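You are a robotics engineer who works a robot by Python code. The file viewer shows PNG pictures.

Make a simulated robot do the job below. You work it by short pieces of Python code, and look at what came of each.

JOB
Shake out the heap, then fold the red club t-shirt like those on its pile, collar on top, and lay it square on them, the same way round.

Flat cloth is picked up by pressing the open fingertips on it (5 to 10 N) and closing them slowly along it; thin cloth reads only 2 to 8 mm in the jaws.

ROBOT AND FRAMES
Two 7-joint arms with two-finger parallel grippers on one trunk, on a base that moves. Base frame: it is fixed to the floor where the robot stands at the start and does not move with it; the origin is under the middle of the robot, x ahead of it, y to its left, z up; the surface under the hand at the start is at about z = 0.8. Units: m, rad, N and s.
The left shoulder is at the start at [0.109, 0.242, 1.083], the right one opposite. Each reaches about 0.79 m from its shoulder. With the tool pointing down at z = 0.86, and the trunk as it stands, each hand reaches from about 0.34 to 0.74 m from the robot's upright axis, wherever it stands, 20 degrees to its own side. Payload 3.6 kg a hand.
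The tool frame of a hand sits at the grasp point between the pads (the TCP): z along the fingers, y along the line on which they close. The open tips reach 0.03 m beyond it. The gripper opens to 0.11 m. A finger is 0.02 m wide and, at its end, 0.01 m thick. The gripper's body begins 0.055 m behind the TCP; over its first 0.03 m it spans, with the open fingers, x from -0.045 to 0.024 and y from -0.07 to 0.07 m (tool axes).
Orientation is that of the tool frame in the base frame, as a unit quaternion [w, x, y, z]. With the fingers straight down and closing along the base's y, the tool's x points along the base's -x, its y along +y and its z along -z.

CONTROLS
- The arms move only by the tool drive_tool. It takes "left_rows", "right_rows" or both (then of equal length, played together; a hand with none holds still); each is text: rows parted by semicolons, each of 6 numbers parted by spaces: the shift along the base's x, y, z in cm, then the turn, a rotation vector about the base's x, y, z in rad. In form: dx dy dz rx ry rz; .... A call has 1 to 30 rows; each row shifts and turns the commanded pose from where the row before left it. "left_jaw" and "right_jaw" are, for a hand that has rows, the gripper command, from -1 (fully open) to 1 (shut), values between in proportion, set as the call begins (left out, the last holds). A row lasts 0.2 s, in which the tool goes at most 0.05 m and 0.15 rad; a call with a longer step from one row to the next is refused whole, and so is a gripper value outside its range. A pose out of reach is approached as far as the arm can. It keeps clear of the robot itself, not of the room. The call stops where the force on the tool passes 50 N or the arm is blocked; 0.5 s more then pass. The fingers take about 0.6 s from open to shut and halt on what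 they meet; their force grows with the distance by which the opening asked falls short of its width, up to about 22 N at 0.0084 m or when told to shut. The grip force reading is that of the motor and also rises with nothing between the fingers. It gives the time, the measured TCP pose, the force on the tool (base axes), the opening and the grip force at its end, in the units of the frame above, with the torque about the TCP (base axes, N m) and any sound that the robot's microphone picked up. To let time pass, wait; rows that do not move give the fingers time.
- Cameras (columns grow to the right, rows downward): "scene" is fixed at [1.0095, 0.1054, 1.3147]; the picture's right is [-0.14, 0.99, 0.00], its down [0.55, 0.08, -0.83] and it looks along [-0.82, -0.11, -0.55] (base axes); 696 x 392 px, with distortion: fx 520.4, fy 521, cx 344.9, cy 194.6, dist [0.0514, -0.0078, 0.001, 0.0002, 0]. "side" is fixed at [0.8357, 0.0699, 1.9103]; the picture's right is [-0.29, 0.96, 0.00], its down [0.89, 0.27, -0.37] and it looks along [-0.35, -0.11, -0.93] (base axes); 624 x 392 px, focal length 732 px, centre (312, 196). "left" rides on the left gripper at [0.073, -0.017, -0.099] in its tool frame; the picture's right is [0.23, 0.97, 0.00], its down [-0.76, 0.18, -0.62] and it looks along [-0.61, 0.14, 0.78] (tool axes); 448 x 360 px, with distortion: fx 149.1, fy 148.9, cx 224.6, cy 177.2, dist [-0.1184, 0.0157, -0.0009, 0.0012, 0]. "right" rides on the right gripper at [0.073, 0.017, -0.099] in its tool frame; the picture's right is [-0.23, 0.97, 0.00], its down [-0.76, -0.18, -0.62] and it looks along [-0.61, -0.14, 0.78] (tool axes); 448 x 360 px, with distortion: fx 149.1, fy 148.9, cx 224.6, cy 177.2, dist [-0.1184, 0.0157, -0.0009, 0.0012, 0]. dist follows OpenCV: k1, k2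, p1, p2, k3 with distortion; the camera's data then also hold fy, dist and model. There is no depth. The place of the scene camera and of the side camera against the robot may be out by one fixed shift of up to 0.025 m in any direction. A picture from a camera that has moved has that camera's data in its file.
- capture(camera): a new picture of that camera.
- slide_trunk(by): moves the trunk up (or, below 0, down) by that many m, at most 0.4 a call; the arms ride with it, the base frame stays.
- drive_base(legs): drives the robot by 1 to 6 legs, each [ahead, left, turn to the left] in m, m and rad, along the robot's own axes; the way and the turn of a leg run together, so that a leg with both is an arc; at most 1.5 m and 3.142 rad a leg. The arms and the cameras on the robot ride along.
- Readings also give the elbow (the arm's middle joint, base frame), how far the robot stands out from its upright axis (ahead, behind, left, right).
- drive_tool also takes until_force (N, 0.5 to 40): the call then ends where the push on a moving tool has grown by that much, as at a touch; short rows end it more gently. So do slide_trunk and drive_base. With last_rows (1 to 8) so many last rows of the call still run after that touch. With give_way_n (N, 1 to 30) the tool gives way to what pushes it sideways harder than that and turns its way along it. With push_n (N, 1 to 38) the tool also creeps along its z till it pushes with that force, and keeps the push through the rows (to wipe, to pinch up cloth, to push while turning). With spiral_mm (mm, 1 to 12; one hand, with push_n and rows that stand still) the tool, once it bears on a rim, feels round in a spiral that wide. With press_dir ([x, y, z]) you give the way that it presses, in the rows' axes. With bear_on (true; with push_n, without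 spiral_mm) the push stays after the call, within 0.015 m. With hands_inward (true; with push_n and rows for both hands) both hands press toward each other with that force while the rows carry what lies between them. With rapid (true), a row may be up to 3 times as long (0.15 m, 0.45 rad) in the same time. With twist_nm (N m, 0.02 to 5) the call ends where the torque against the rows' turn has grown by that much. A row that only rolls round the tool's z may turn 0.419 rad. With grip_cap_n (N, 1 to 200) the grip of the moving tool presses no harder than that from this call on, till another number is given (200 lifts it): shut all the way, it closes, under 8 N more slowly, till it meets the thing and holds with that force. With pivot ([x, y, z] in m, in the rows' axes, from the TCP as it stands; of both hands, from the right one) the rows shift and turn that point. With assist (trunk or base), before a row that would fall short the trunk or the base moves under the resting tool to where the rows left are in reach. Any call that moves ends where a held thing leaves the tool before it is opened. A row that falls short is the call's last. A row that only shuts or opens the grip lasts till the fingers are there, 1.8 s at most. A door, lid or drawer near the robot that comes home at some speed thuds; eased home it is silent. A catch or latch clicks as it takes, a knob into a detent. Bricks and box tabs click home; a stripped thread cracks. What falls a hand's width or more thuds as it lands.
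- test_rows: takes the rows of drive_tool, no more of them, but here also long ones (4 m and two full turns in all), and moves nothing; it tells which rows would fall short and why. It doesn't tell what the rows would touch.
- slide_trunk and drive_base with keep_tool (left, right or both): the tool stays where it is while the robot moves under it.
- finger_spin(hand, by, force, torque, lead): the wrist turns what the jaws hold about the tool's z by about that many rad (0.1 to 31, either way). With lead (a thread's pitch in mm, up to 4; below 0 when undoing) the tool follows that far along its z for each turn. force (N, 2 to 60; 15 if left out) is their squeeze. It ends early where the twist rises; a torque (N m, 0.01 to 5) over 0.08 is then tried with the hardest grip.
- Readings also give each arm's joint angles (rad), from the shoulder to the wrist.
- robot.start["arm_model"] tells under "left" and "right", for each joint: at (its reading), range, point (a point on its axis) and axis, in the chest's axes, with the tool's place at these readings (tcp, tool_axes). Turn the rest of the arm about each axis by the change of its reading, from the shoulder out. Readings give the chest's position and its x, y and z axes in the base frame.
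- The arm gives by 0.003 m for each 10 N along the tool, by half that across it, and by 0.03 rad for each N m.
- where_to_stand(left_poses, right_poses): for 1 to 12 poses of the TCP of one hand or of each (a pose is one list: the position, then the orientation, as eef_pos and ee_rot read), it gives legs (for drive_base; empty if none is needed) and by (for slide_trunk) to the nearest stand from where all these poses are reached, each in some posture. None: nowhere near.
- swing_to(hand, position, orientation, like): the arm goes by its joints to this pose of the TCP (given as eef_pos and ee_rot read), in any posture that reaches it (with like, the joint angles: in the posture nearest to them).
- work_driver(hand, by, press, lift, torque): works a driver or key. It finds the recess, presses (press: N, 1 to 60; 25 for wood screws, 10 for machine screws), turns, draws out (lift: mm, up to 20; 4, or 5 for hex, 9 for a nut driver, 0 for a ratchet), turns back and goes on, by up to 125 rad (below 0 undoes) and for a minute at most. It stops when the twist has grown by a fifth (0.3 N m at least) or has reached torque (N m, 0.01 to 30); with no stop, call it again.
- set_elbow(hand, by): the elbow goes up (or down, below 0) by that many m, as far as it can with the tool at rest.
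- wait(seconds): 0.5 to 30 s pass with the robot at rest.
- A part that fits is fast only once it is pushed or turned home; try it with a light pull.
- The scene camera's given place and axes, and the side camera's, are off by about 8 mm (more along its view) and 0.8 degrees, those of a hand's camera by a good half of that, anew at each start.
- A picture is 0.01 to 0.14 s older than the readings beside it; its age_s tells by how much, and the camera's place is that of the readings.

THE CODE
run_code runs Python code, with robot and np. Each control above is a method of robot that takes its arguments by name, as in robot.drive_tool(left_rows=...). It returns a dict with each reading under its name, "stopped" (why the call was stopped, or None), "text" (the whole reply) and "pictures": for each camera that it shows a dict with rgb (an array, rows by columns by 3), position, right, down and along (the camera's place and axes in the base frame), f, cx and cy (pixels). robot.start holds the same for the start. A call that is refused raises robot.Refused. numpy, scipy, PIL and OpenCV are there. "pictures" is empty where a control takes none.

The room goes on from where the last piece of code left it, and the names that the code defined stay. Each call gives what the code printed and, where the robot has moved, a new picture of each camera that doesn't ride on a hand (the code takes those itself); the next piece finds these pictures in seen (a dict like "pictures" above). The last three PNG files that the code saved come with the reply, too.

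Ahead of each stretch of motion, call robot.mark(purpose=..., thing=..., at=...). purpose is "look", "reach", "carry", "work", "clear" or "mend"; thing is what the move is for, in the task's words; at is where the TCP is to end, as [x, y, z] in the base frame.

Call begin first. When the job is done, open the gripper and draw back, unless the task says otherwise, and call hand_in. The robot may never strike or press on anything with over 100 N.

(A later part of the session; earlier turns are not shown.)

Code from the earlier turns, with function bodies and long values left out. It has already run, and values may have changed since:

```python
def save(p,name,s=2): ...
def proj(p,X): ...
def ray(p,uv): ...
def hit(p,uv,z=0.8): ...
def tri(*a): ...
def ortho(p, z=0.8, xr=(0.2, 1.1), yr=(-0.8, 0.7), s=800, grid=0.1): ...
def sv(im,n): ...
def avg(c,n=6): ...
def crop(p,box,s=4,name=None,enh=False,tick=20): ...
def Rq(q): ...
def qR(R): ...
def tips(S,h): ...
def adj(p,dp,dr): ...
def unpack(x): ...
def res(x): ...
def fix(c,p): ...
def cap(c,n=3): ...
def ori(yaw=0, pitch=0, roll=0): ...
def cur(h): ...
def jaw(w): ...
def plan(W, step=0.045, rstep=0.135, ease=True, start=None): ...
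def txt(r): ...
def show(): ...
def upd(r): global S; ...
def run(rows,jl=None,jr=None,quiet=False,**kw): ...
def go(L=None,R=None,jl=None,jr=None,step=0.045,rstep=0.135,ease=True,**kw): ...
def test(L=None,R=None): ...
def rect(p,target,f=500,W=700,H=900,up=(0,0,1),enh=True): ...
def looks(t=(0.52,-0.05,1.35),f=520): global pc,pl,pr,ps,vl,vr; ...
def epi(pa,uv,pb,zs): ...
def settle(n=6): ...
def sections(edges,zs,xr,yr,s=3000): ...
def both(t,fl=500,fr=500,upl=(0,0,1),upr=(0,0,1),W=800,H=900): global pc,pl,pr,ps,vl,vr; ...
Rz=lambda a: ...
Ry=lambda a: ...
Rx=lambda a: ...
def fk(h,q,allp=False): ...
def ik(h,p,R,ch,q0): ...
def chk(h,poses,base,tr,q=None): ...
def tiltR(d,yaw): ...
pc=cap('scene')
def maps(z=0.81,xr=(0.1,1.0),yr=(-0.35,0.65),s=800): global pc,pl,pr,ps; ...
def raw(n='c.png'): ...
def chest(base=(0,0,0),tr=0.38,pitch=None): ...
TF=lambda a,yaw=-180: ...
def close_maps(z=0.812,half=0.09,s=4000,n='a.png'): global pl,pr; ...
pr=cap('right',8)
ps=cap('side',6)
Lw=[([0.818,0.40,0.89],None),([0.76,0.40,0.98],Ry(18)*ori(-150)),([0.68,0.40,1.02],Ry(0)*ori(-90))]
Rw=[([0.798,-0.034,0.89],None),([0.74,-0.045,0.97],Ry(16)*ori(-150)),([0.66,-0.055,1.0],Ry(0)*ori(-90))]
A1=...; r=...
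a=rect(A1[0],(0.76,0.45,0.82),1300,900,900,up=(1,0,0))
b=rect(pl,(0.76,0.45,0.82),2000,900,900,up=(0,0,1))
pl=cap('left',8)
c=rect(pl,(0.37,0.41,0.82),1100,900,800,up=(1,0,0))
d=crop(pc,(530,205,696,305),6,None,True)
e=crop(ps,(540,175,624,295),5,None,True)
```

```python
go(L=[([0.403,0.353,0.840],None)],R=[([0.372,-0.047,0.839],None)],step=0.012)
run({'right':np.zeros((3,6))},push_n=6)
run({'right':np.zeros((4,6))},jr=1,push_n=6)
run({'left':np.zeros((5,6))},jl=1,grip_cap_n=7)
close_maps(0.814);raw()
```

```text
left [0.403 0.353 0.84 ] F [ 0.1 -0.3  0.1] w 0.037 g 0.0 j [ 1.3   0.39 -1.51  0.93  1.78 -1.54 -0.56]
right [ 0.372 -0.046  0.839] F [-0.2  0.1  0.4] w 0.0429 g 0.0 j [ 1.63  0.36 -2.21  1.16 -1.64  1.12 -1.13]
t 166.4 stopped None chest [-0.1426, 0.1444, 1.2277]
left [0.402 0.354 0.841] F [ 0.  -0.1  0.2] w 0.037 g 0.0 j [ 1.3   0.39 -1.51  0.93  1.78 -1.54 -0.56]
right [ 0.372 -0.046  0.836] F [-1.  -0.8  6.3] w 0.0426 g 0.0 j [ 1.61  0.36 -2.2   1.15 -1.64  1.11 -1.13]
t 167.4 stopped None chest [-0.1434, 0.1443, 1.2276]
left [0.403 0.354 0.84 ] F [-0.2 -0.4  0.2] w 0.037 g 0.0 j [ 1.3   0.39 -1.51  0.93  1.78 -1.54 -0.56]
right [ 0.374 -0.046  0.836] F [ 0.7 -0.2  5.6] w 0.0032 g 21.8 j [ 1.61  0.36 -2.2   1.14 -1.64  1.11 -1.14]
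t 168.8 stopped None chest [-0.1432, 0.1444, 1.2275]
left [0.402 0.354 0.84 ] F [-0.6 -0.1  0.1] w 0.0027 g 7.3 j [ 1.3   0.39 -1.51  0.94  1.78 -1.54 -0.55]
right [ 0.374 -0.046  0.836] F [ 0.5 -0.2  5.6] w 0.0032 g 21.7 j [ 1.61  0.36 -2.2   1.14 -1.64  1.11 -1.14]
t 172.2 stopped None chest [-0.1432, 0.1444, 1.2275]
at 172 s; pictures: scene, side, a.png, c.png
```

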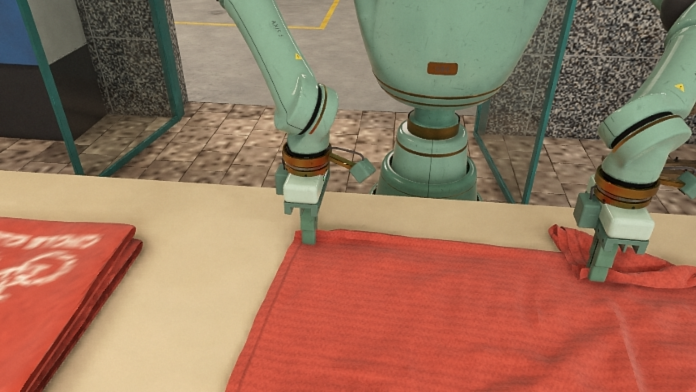

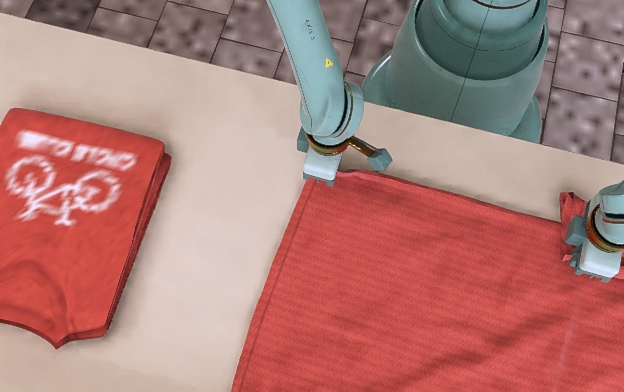

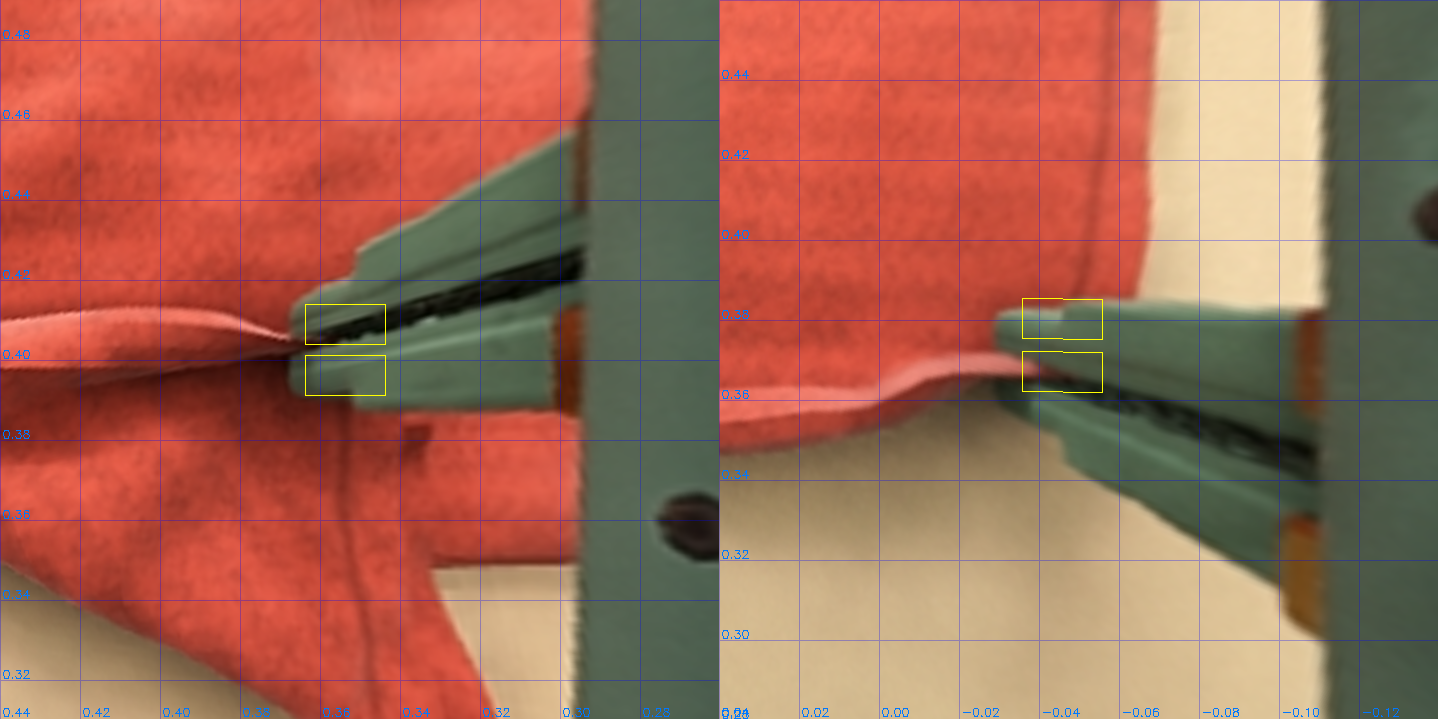

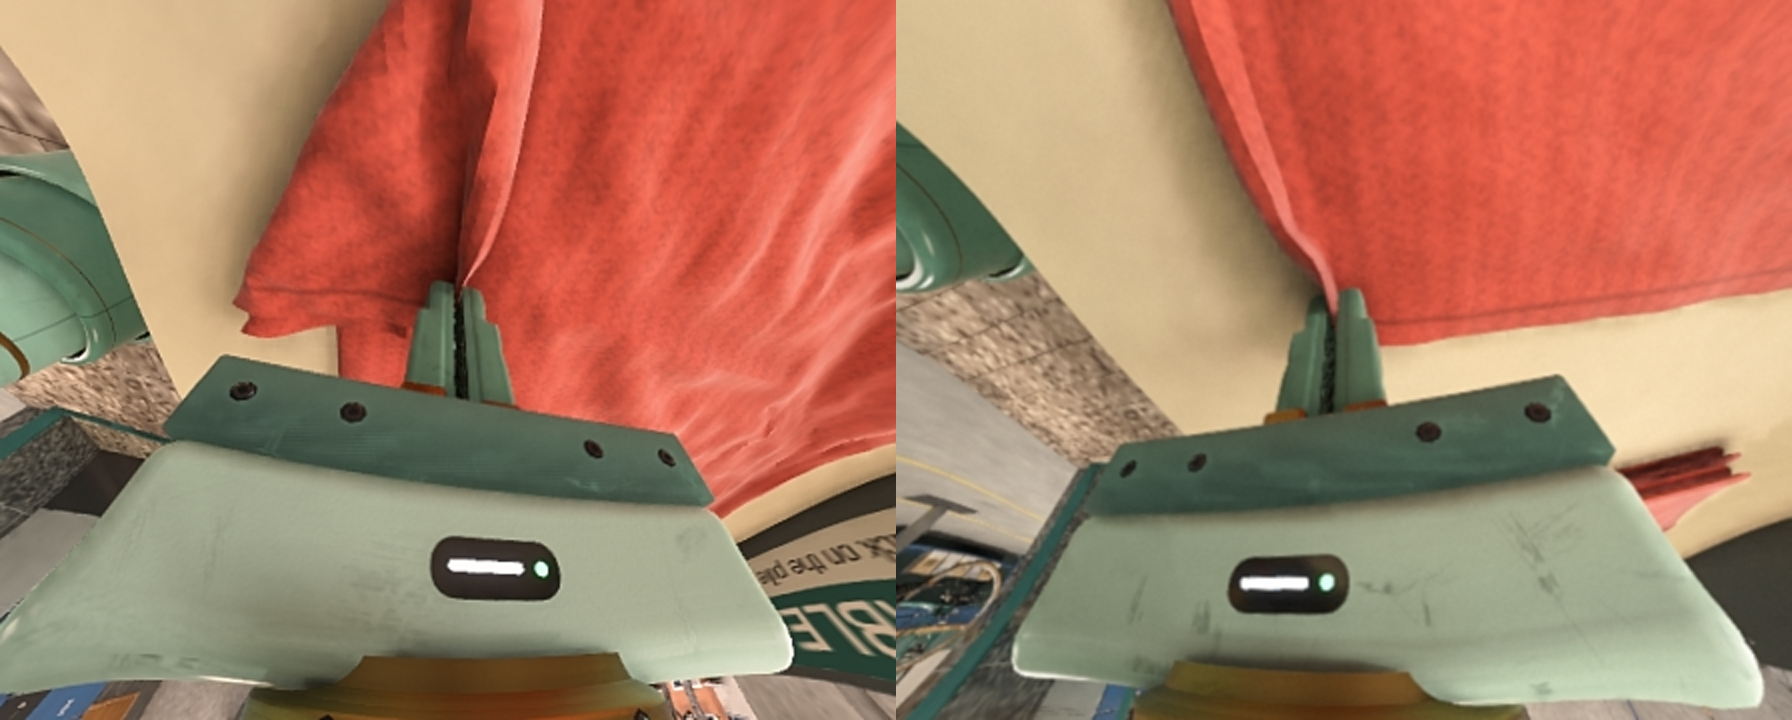

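```python
Lw=[([0.385,0.362,0.885],ori(-98)),([0.327,0.393,0.912],ori(-115)),([0.275,0.422,0.89],ori(-132)),([0.252,0.435,0.862],ori(-140))]
Rw=[([0.374,-0.046,0.845],None),([0.373,-0.046,0.85],None),([0.371,-0.046,0.852],None),([0.368,-0.046,0.853],None)]
r=test(L=Lw+[([0.105,0.385,0.865],None)],R=Rw+[([0.22,-0.096,0.858],None)])
if 'every row' in r['text']:
    robot.mark(purpose='work',thing='red club t-shirt: spread the near sleeve',at=[0.252,0.435,0.862])
    go(L=Lw,R=Rw,step=0.035,grip_cap_n=200)
    maps();raw()
```

```text
every row is in reach
left [0.252 0.434 0.862] F [-0.5 -0.5  0. ] w 0.0026 g 21.5 j [ 1.22  0.97 -1.52  1.81  1.69 -1.57 -1.1 ]
right [ 0.367 -0.047  0.85 ] F [ 0.   0.4 -0.1] w 0.003 g 22.2 j [ 1.66  0.39 -2.21  1.22 -1.65  1.12 -1.11]
t 174.5 stopped None chest [-0.1426, 0.1442, 1.2272]
at 174 s; pictures: scene, side, a.png, b.png, c.png
```

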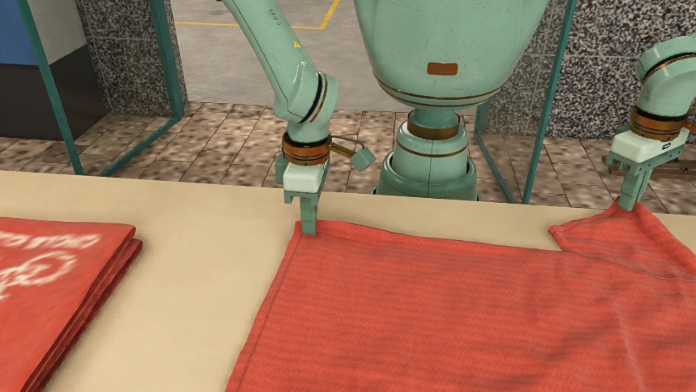

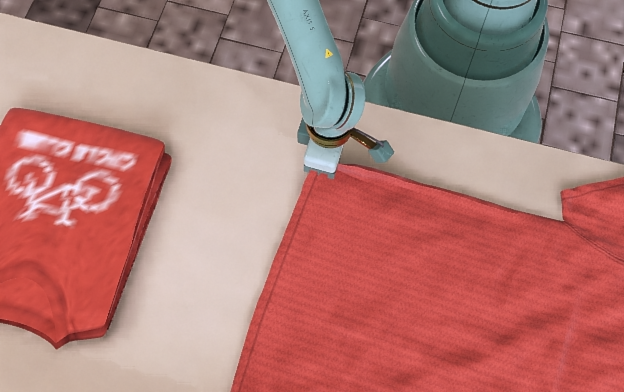

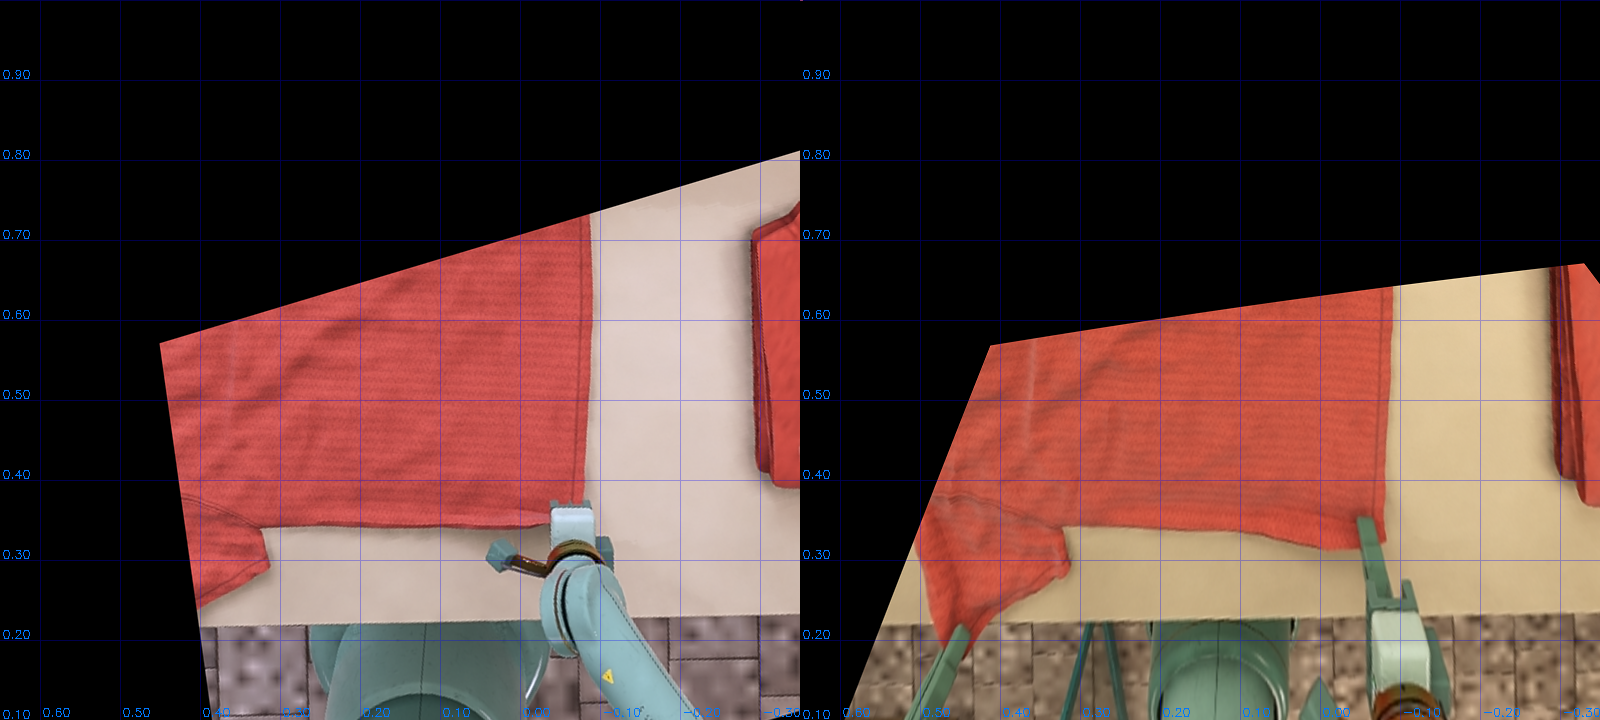

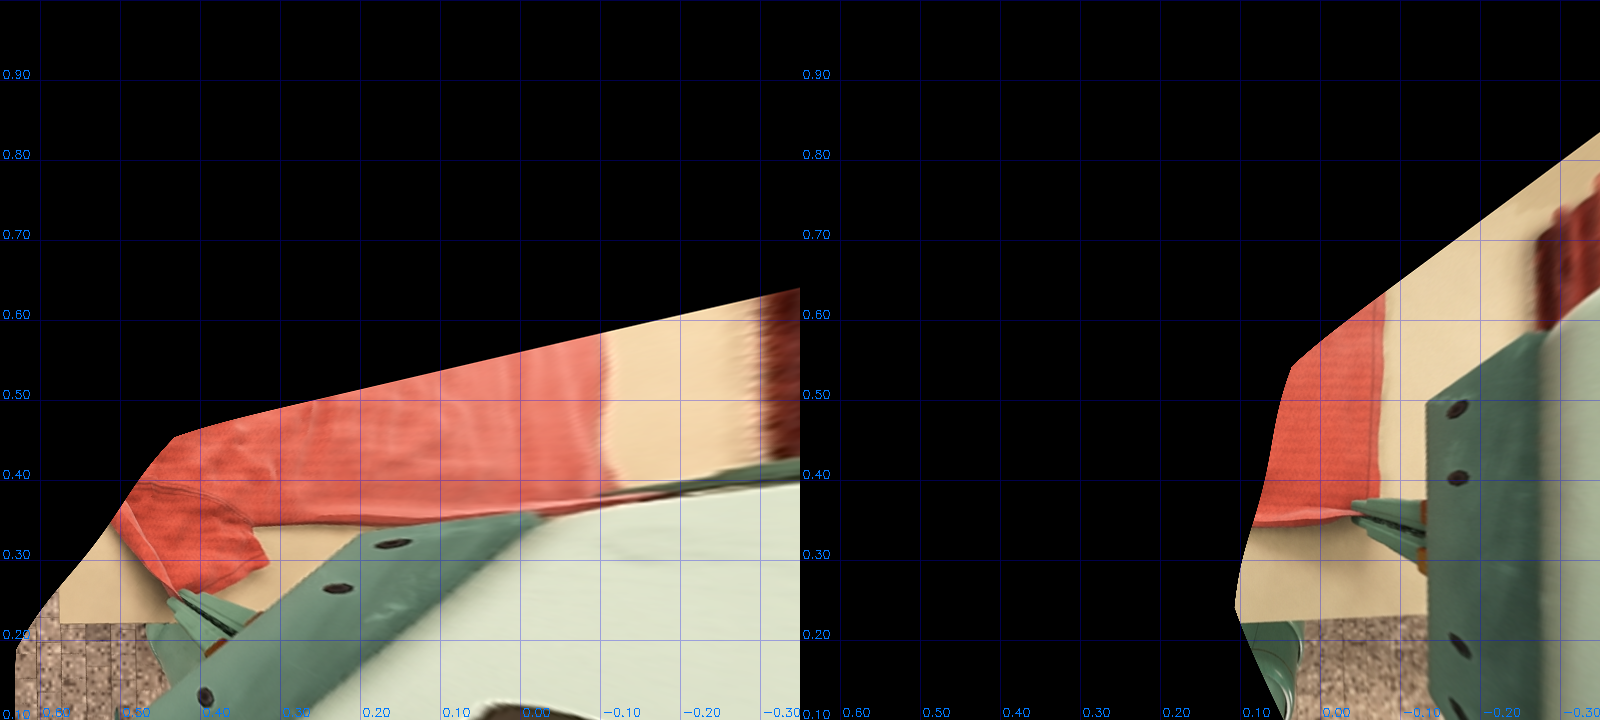

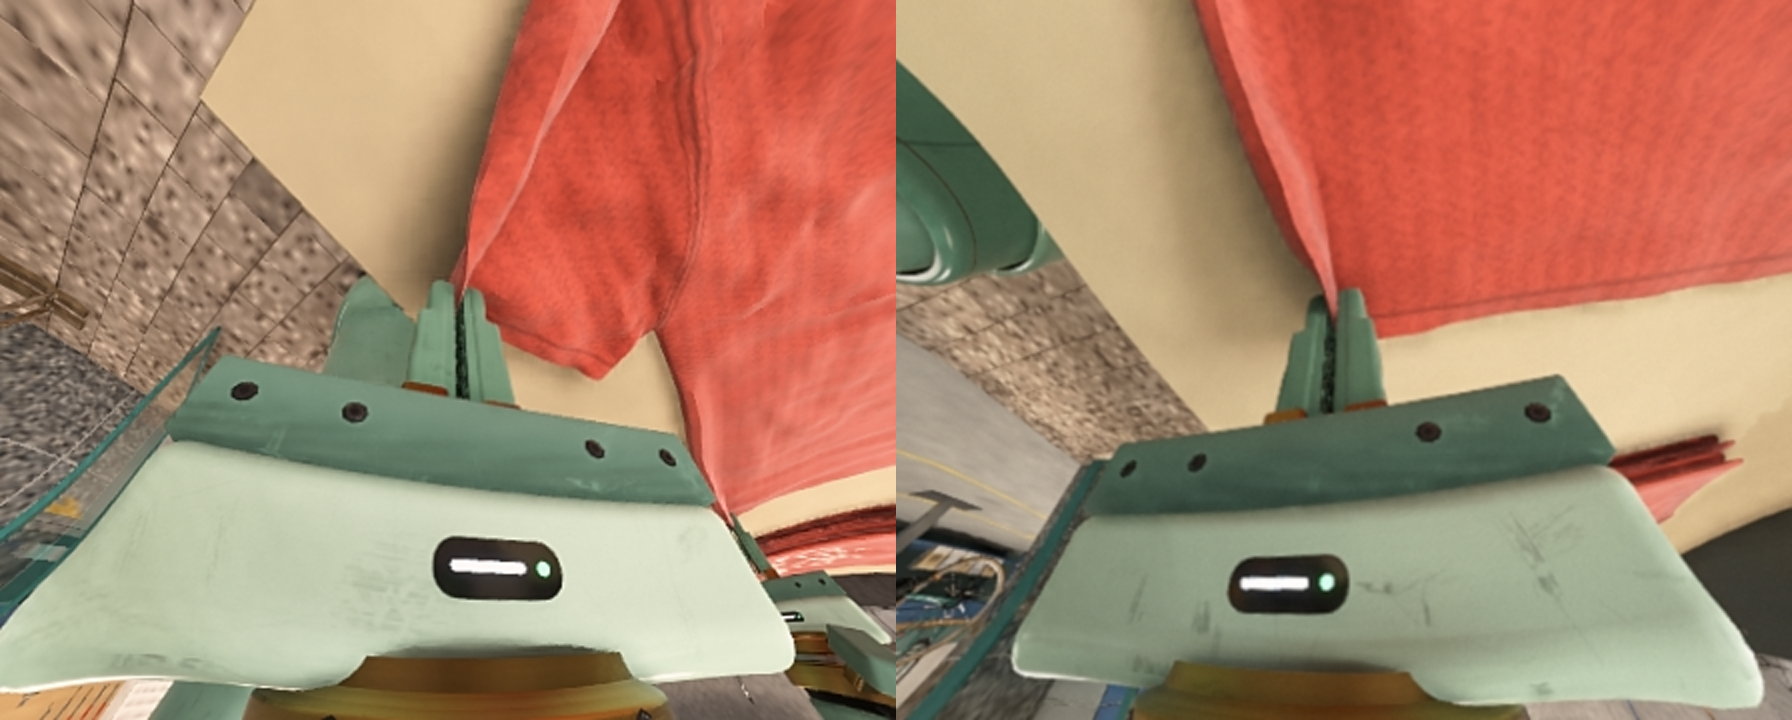

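```python
Lw=[([0.175,0.40,0.865],None),([0.098,0.392,0.865],None)]
Rw=[([0.292,-0.082,0.856],None),([0.217,-0.09,0.856],None)]
robot.mark(purpose='work',thing='red club t-shirt: slide it nearer for folding',at=[0.098,0.392,0.865])
go(L=Lw,R=Rw,step=0.03)
maps();raw()
```

```text
left [0.098 0.392 0.866] F [ 0.1 -0.6 -0.1] w 0.0026 g 22.2 j [ 1.09  1.12 -1.64  2.37  1.44 -1.63 -0.63]
right [ 0.217 -0.091  0.855] F [-0.1  0.  -0.3] w 0.003 g 22.4 j [ 1.68  0.81 -2.19  1.96 -2.16  1.17 -0.66]
t 176.5 stopped None chest [-0.143, 0.144, 1.2281]
at 177 s; pictures: scene, side, a.png, b.png, c.png
```

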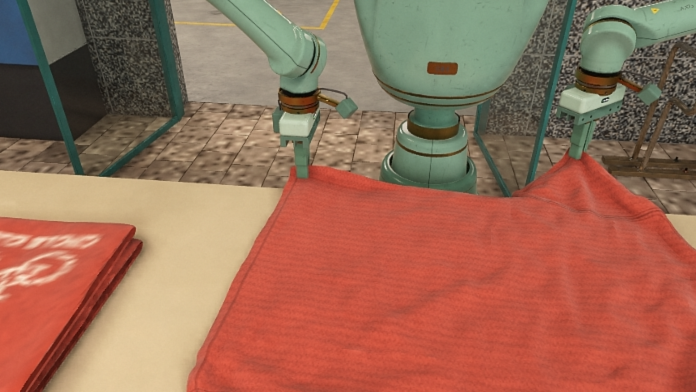

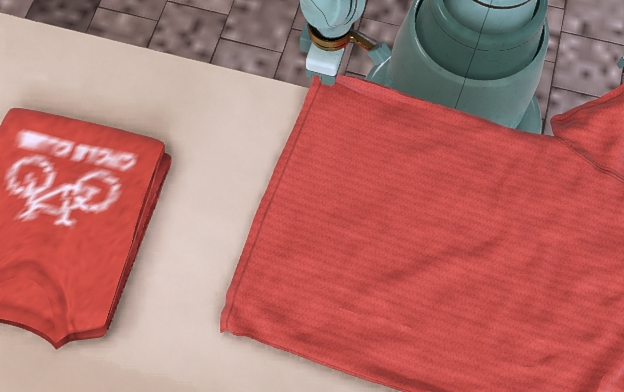

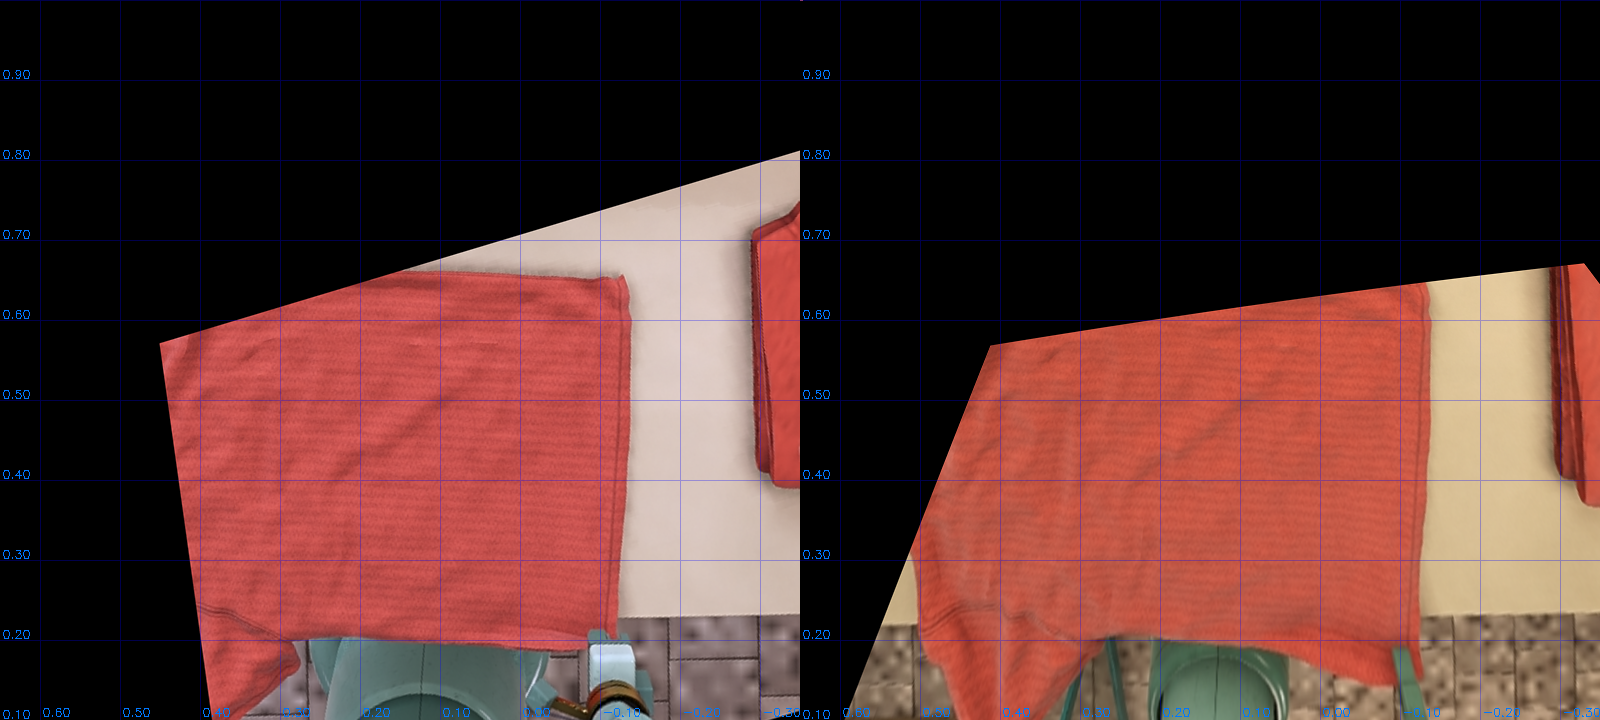

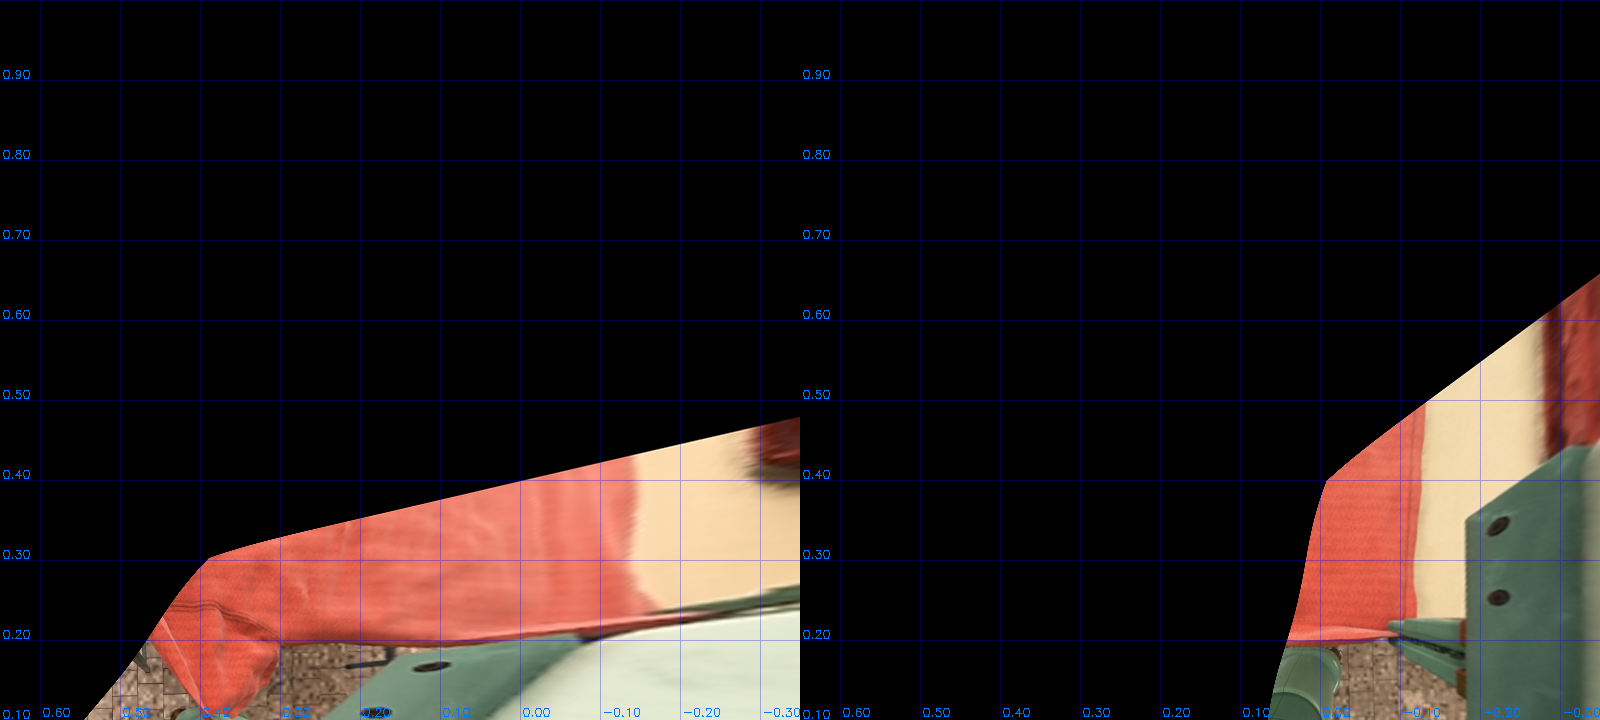

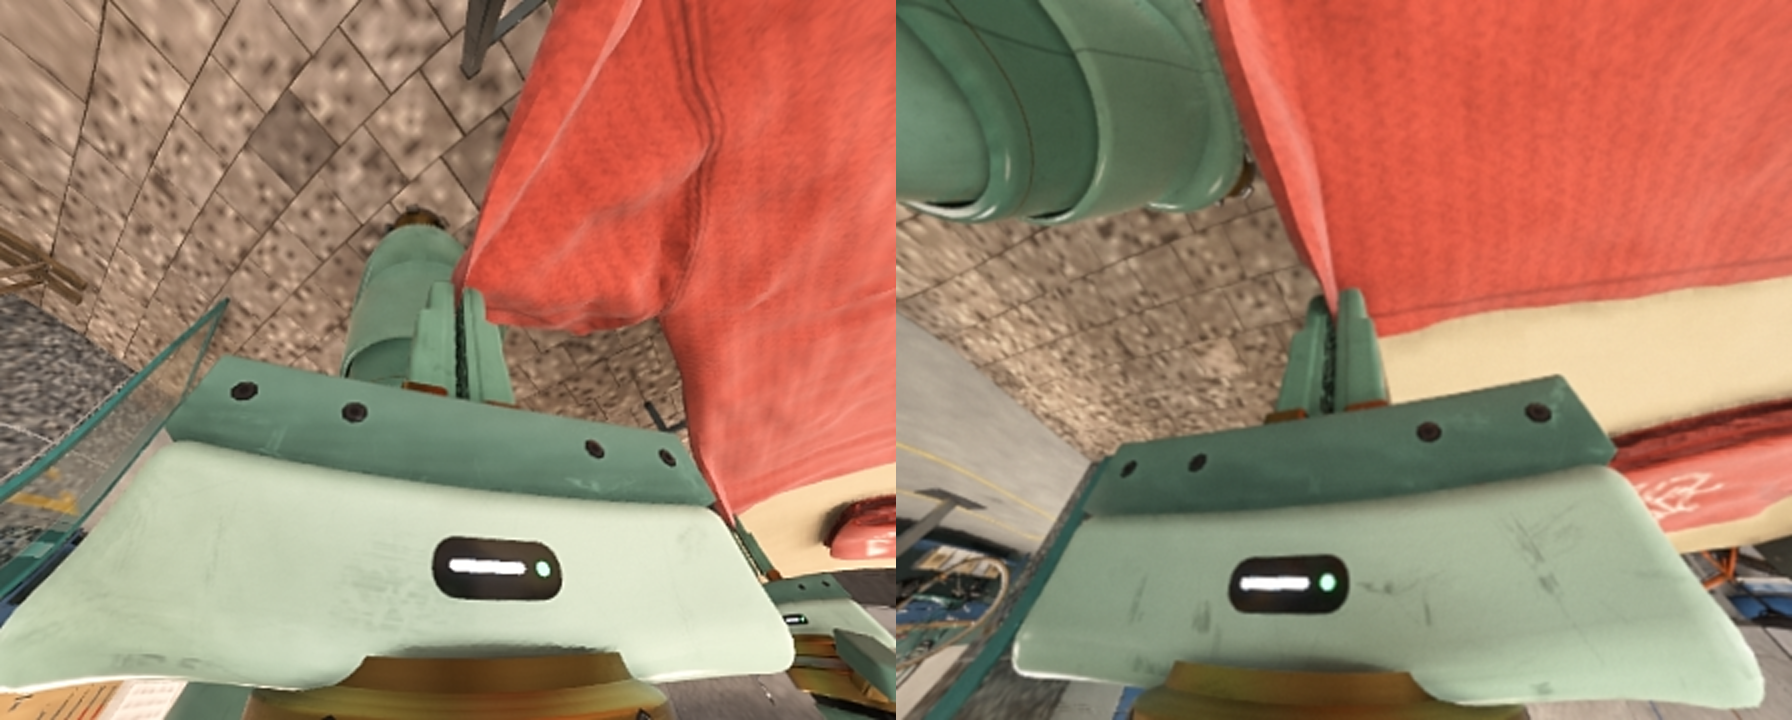

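```python
Lw=[([0.155,0.39,0.93],ori(-125)),([0.25,0.386,0.97],ori(-100))]
Rw=[([0.224,-0.091,0.868],None),([0.236,-0.092,0.878],None)]
robot.mark(purpose='work',thing='red club t-shirt: fold the near side in',at=[0.507,0.377,0.85])
r=test(L=Lw,R=Rw)
if 'every row' in r['text']:
    go(L=Lw,R=Rw,step=0.035)
    r=upd(robot.drive_base(legs=[[0.105,0,0]]));show();print(r['robot x, y, heading'])
    Lw=[([0.445,0.38,0.935],ori(-65)),([0.503,0.377,0.856],ori(-45))]
    Rw=[([0.347,-0.094,0.866],Ry(-6)*ori(-90)),([0.353,-0.095,0.85],Ry(-12)*ori(-90))]
    r=test(L=Lw,R=Rw)
    if 'every row' in r['text']:
        go(L=Lw,R=Rw,step=0.03)
    maps();raw()
```

```text
every row is in reach
left [0.25  0.386 0.97 ] F [-0.8  0.1  0. ] w 0.0024 g 22.5 j [ 1.46  0.93 -1.51  1.98  1.98 -1.83 -0.12]
right [ 0.235 -0.091  0.878] F [-0.3  0.  -0.3] w 0.003 g 22.0 j [ 1.73  0.81 -2.16  1.93 -2.09  1.21 -0.74]
t 179.3 stopped None chest [-0.143, 0.144, 1.2281]
left [0.356 0.386 0.97 ] F [-0.1 -0.2 -0.1] w 0.0024 g 22.2 j [ 1.46  0.93 -1.51  1.98  1.98 -1.83 -0.12]
right [ 0.341 -0.091  0.877] F [-0.2  0.4  0.1] w 0.003 g 22.0 j [ 1.73  0.81 -2.16  1.93 -2.09  1.21 -0.74]
t 181.2 stopped None chest [-0.0364, 0.1444, 1.2281]
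[-0.0734, 0.1471, 0.001]
every row is in reach
left [0.502 0.376 0.856] F [-0.7 -0.2  0. ] w 0.0024 g 22.0 j [ 1.33  0.48 -1.52  1.04  1.81 -1.56  0.25]
right [ 0.352 -0.095  0.851] F [-0.2  0.4  0.3] w 0.003 g 22.0 j [ 1.65  0.7  -2.14  1.65 -1.83  1.3  -1.04]
t 183.8 stopped None chest [-0.038, 0.1442, 1.2283]
at 184 s; pictures: scene, side, a.png, b.png, c.png
```

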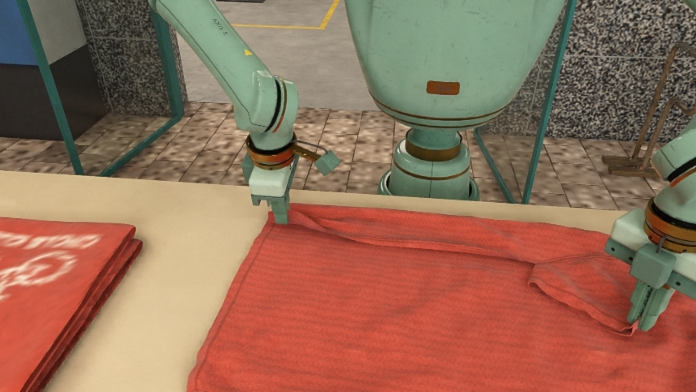

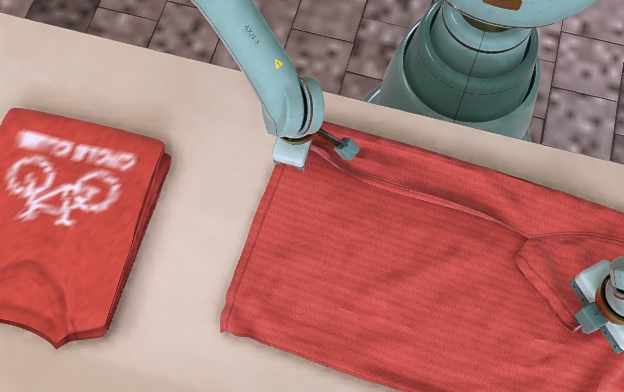

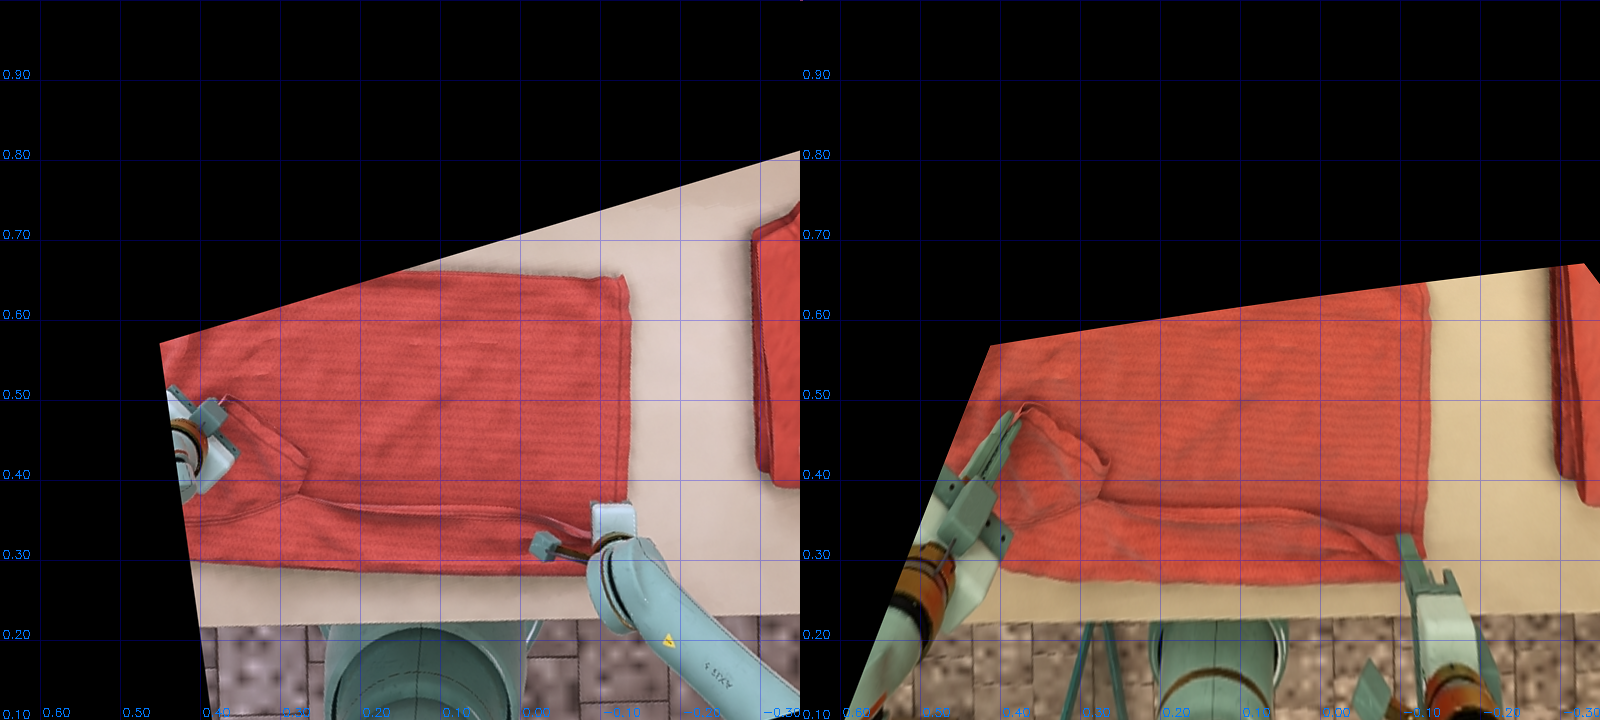

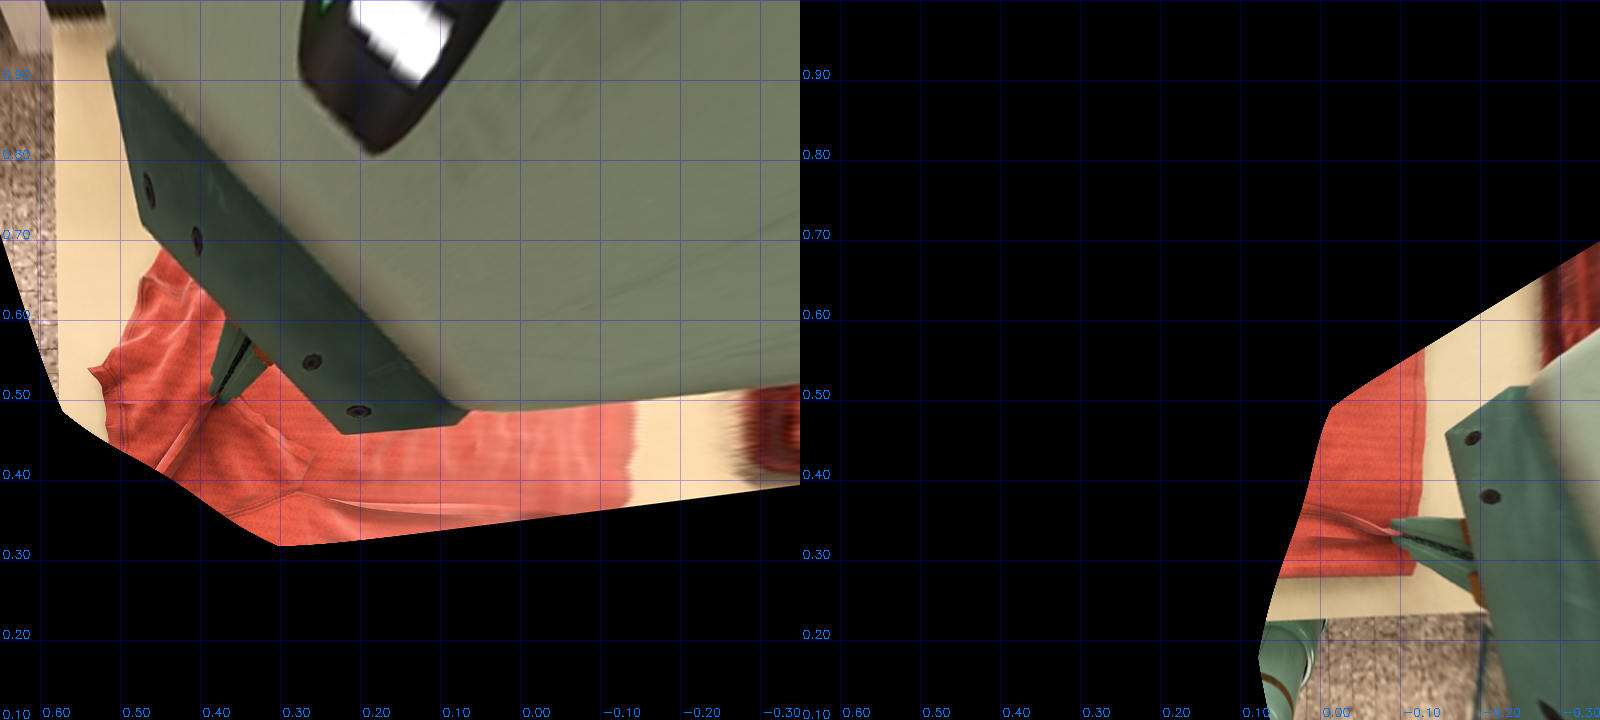

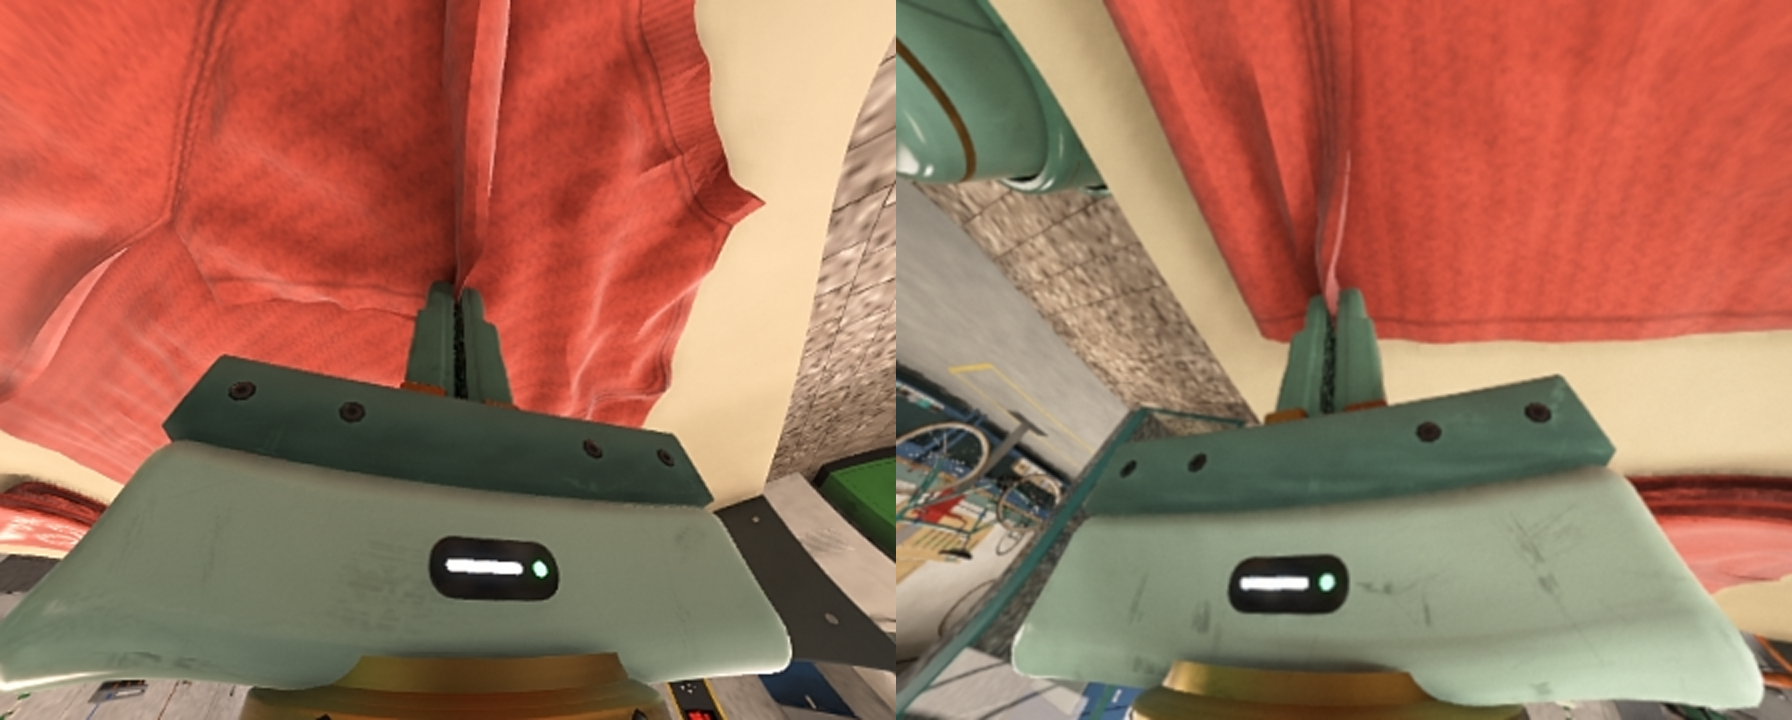

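```python
robot.mark(purpose='work',thing='red club t-shirt: fold the near side in',at=[0.518,0.373,0.848])
go(L=[([0.519,0.372,0.848],None)],R=[([0.367,-0.096,0.846],None)],step=0.012)
robot.mark(purpose='clear',thing='red club t-shirt, near side',at=[0.535,0.38,0.90])
Lw=[([0.535,0.385,0.856],None),([0.545,0.39,0.91],Ry(8)*ori(-55)),([0.55,0.39,1.02],Ry(15)*ori(-90))]
Rw=[([0.39,-0.096,0.853],None),([0.415,-0.098,0.90],ori(-90)),([0.46,-0.10,0.96],ori(-90))]
r=test(L=Lw,R=Rw)
if 'every row' in r['text']:
    rows=plan({'left':Lw,'right':Rw},0.035)
    rows={h:np.vstack([np.zeros((1,6)),v]) for h,v in rows.items()}
    run(rows,jl=jaw(0.04),jr=jaw(0.042))
    robot.mark(purpose='reach',thing='red club t-shirt, far sleeve and far hem corner',at=[0.74,0.385,1.02])
    r=upd(robot.drive_base(legs=[[0.19,0,0]]));show();print(r['robot x, y, heading'])
    maps();raw()
```

```text
left [0.518 0.372 0.848] F [-0.4 -0.2 -0.3] w 0.0024 g 21.7 j [ 1.32  0.39 -1.5   0.87  1.81 -1.55  0.17]
right [ 0.366 -0.096  0.846] F [-0.7  0.3  0.3] w 0.003 g 21.6 j [ 1.63  0.66 -2.14  1.57 -1.8   1.3  -1.09]
t 185.1 stopped None chest [-0.038, 0.1443, 1.2282]
every row is in reach
left [0.551 0.39  1.02 ] F [-1.  -0.4 -0.3] w 0.0403 g 0.0 j [ 1.56  0.6  -1.42  1.25  1.8  -1.68 -0.41]
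right [ 0.461 -0.1    0.959] F [-0.6  0.   0. ] w 0.0421 g 0.1 j [ 1.84  0.65 -2.07  1.47 -1.79  1.4  -1.21]
t 187.8 stopped None chest [-0.0378, 0.1442, 1.2283]
left [0.741 0.389 1.02 ] F [-1.  -0.6 -0.1] w 0.0403 g 0.2 j [ 1.55  0.6  -1.42  1.26  1.8  -1.68 -0.41]
right [ 0.65  -0.101  0.96 ] F [-0.4  0.2  0. ] w 0.0421 g 0.0 j [ 1.84  0.65 -2.07  1.47 -1.79  1.4  -1.21]
t 190.8 stopped None chest [0.1522, 0.1443, 1.2284]
[0.1099, 0.1423, 0.001]
at 191 s; pictures: scene, side, a.png, b.png, c.png
```

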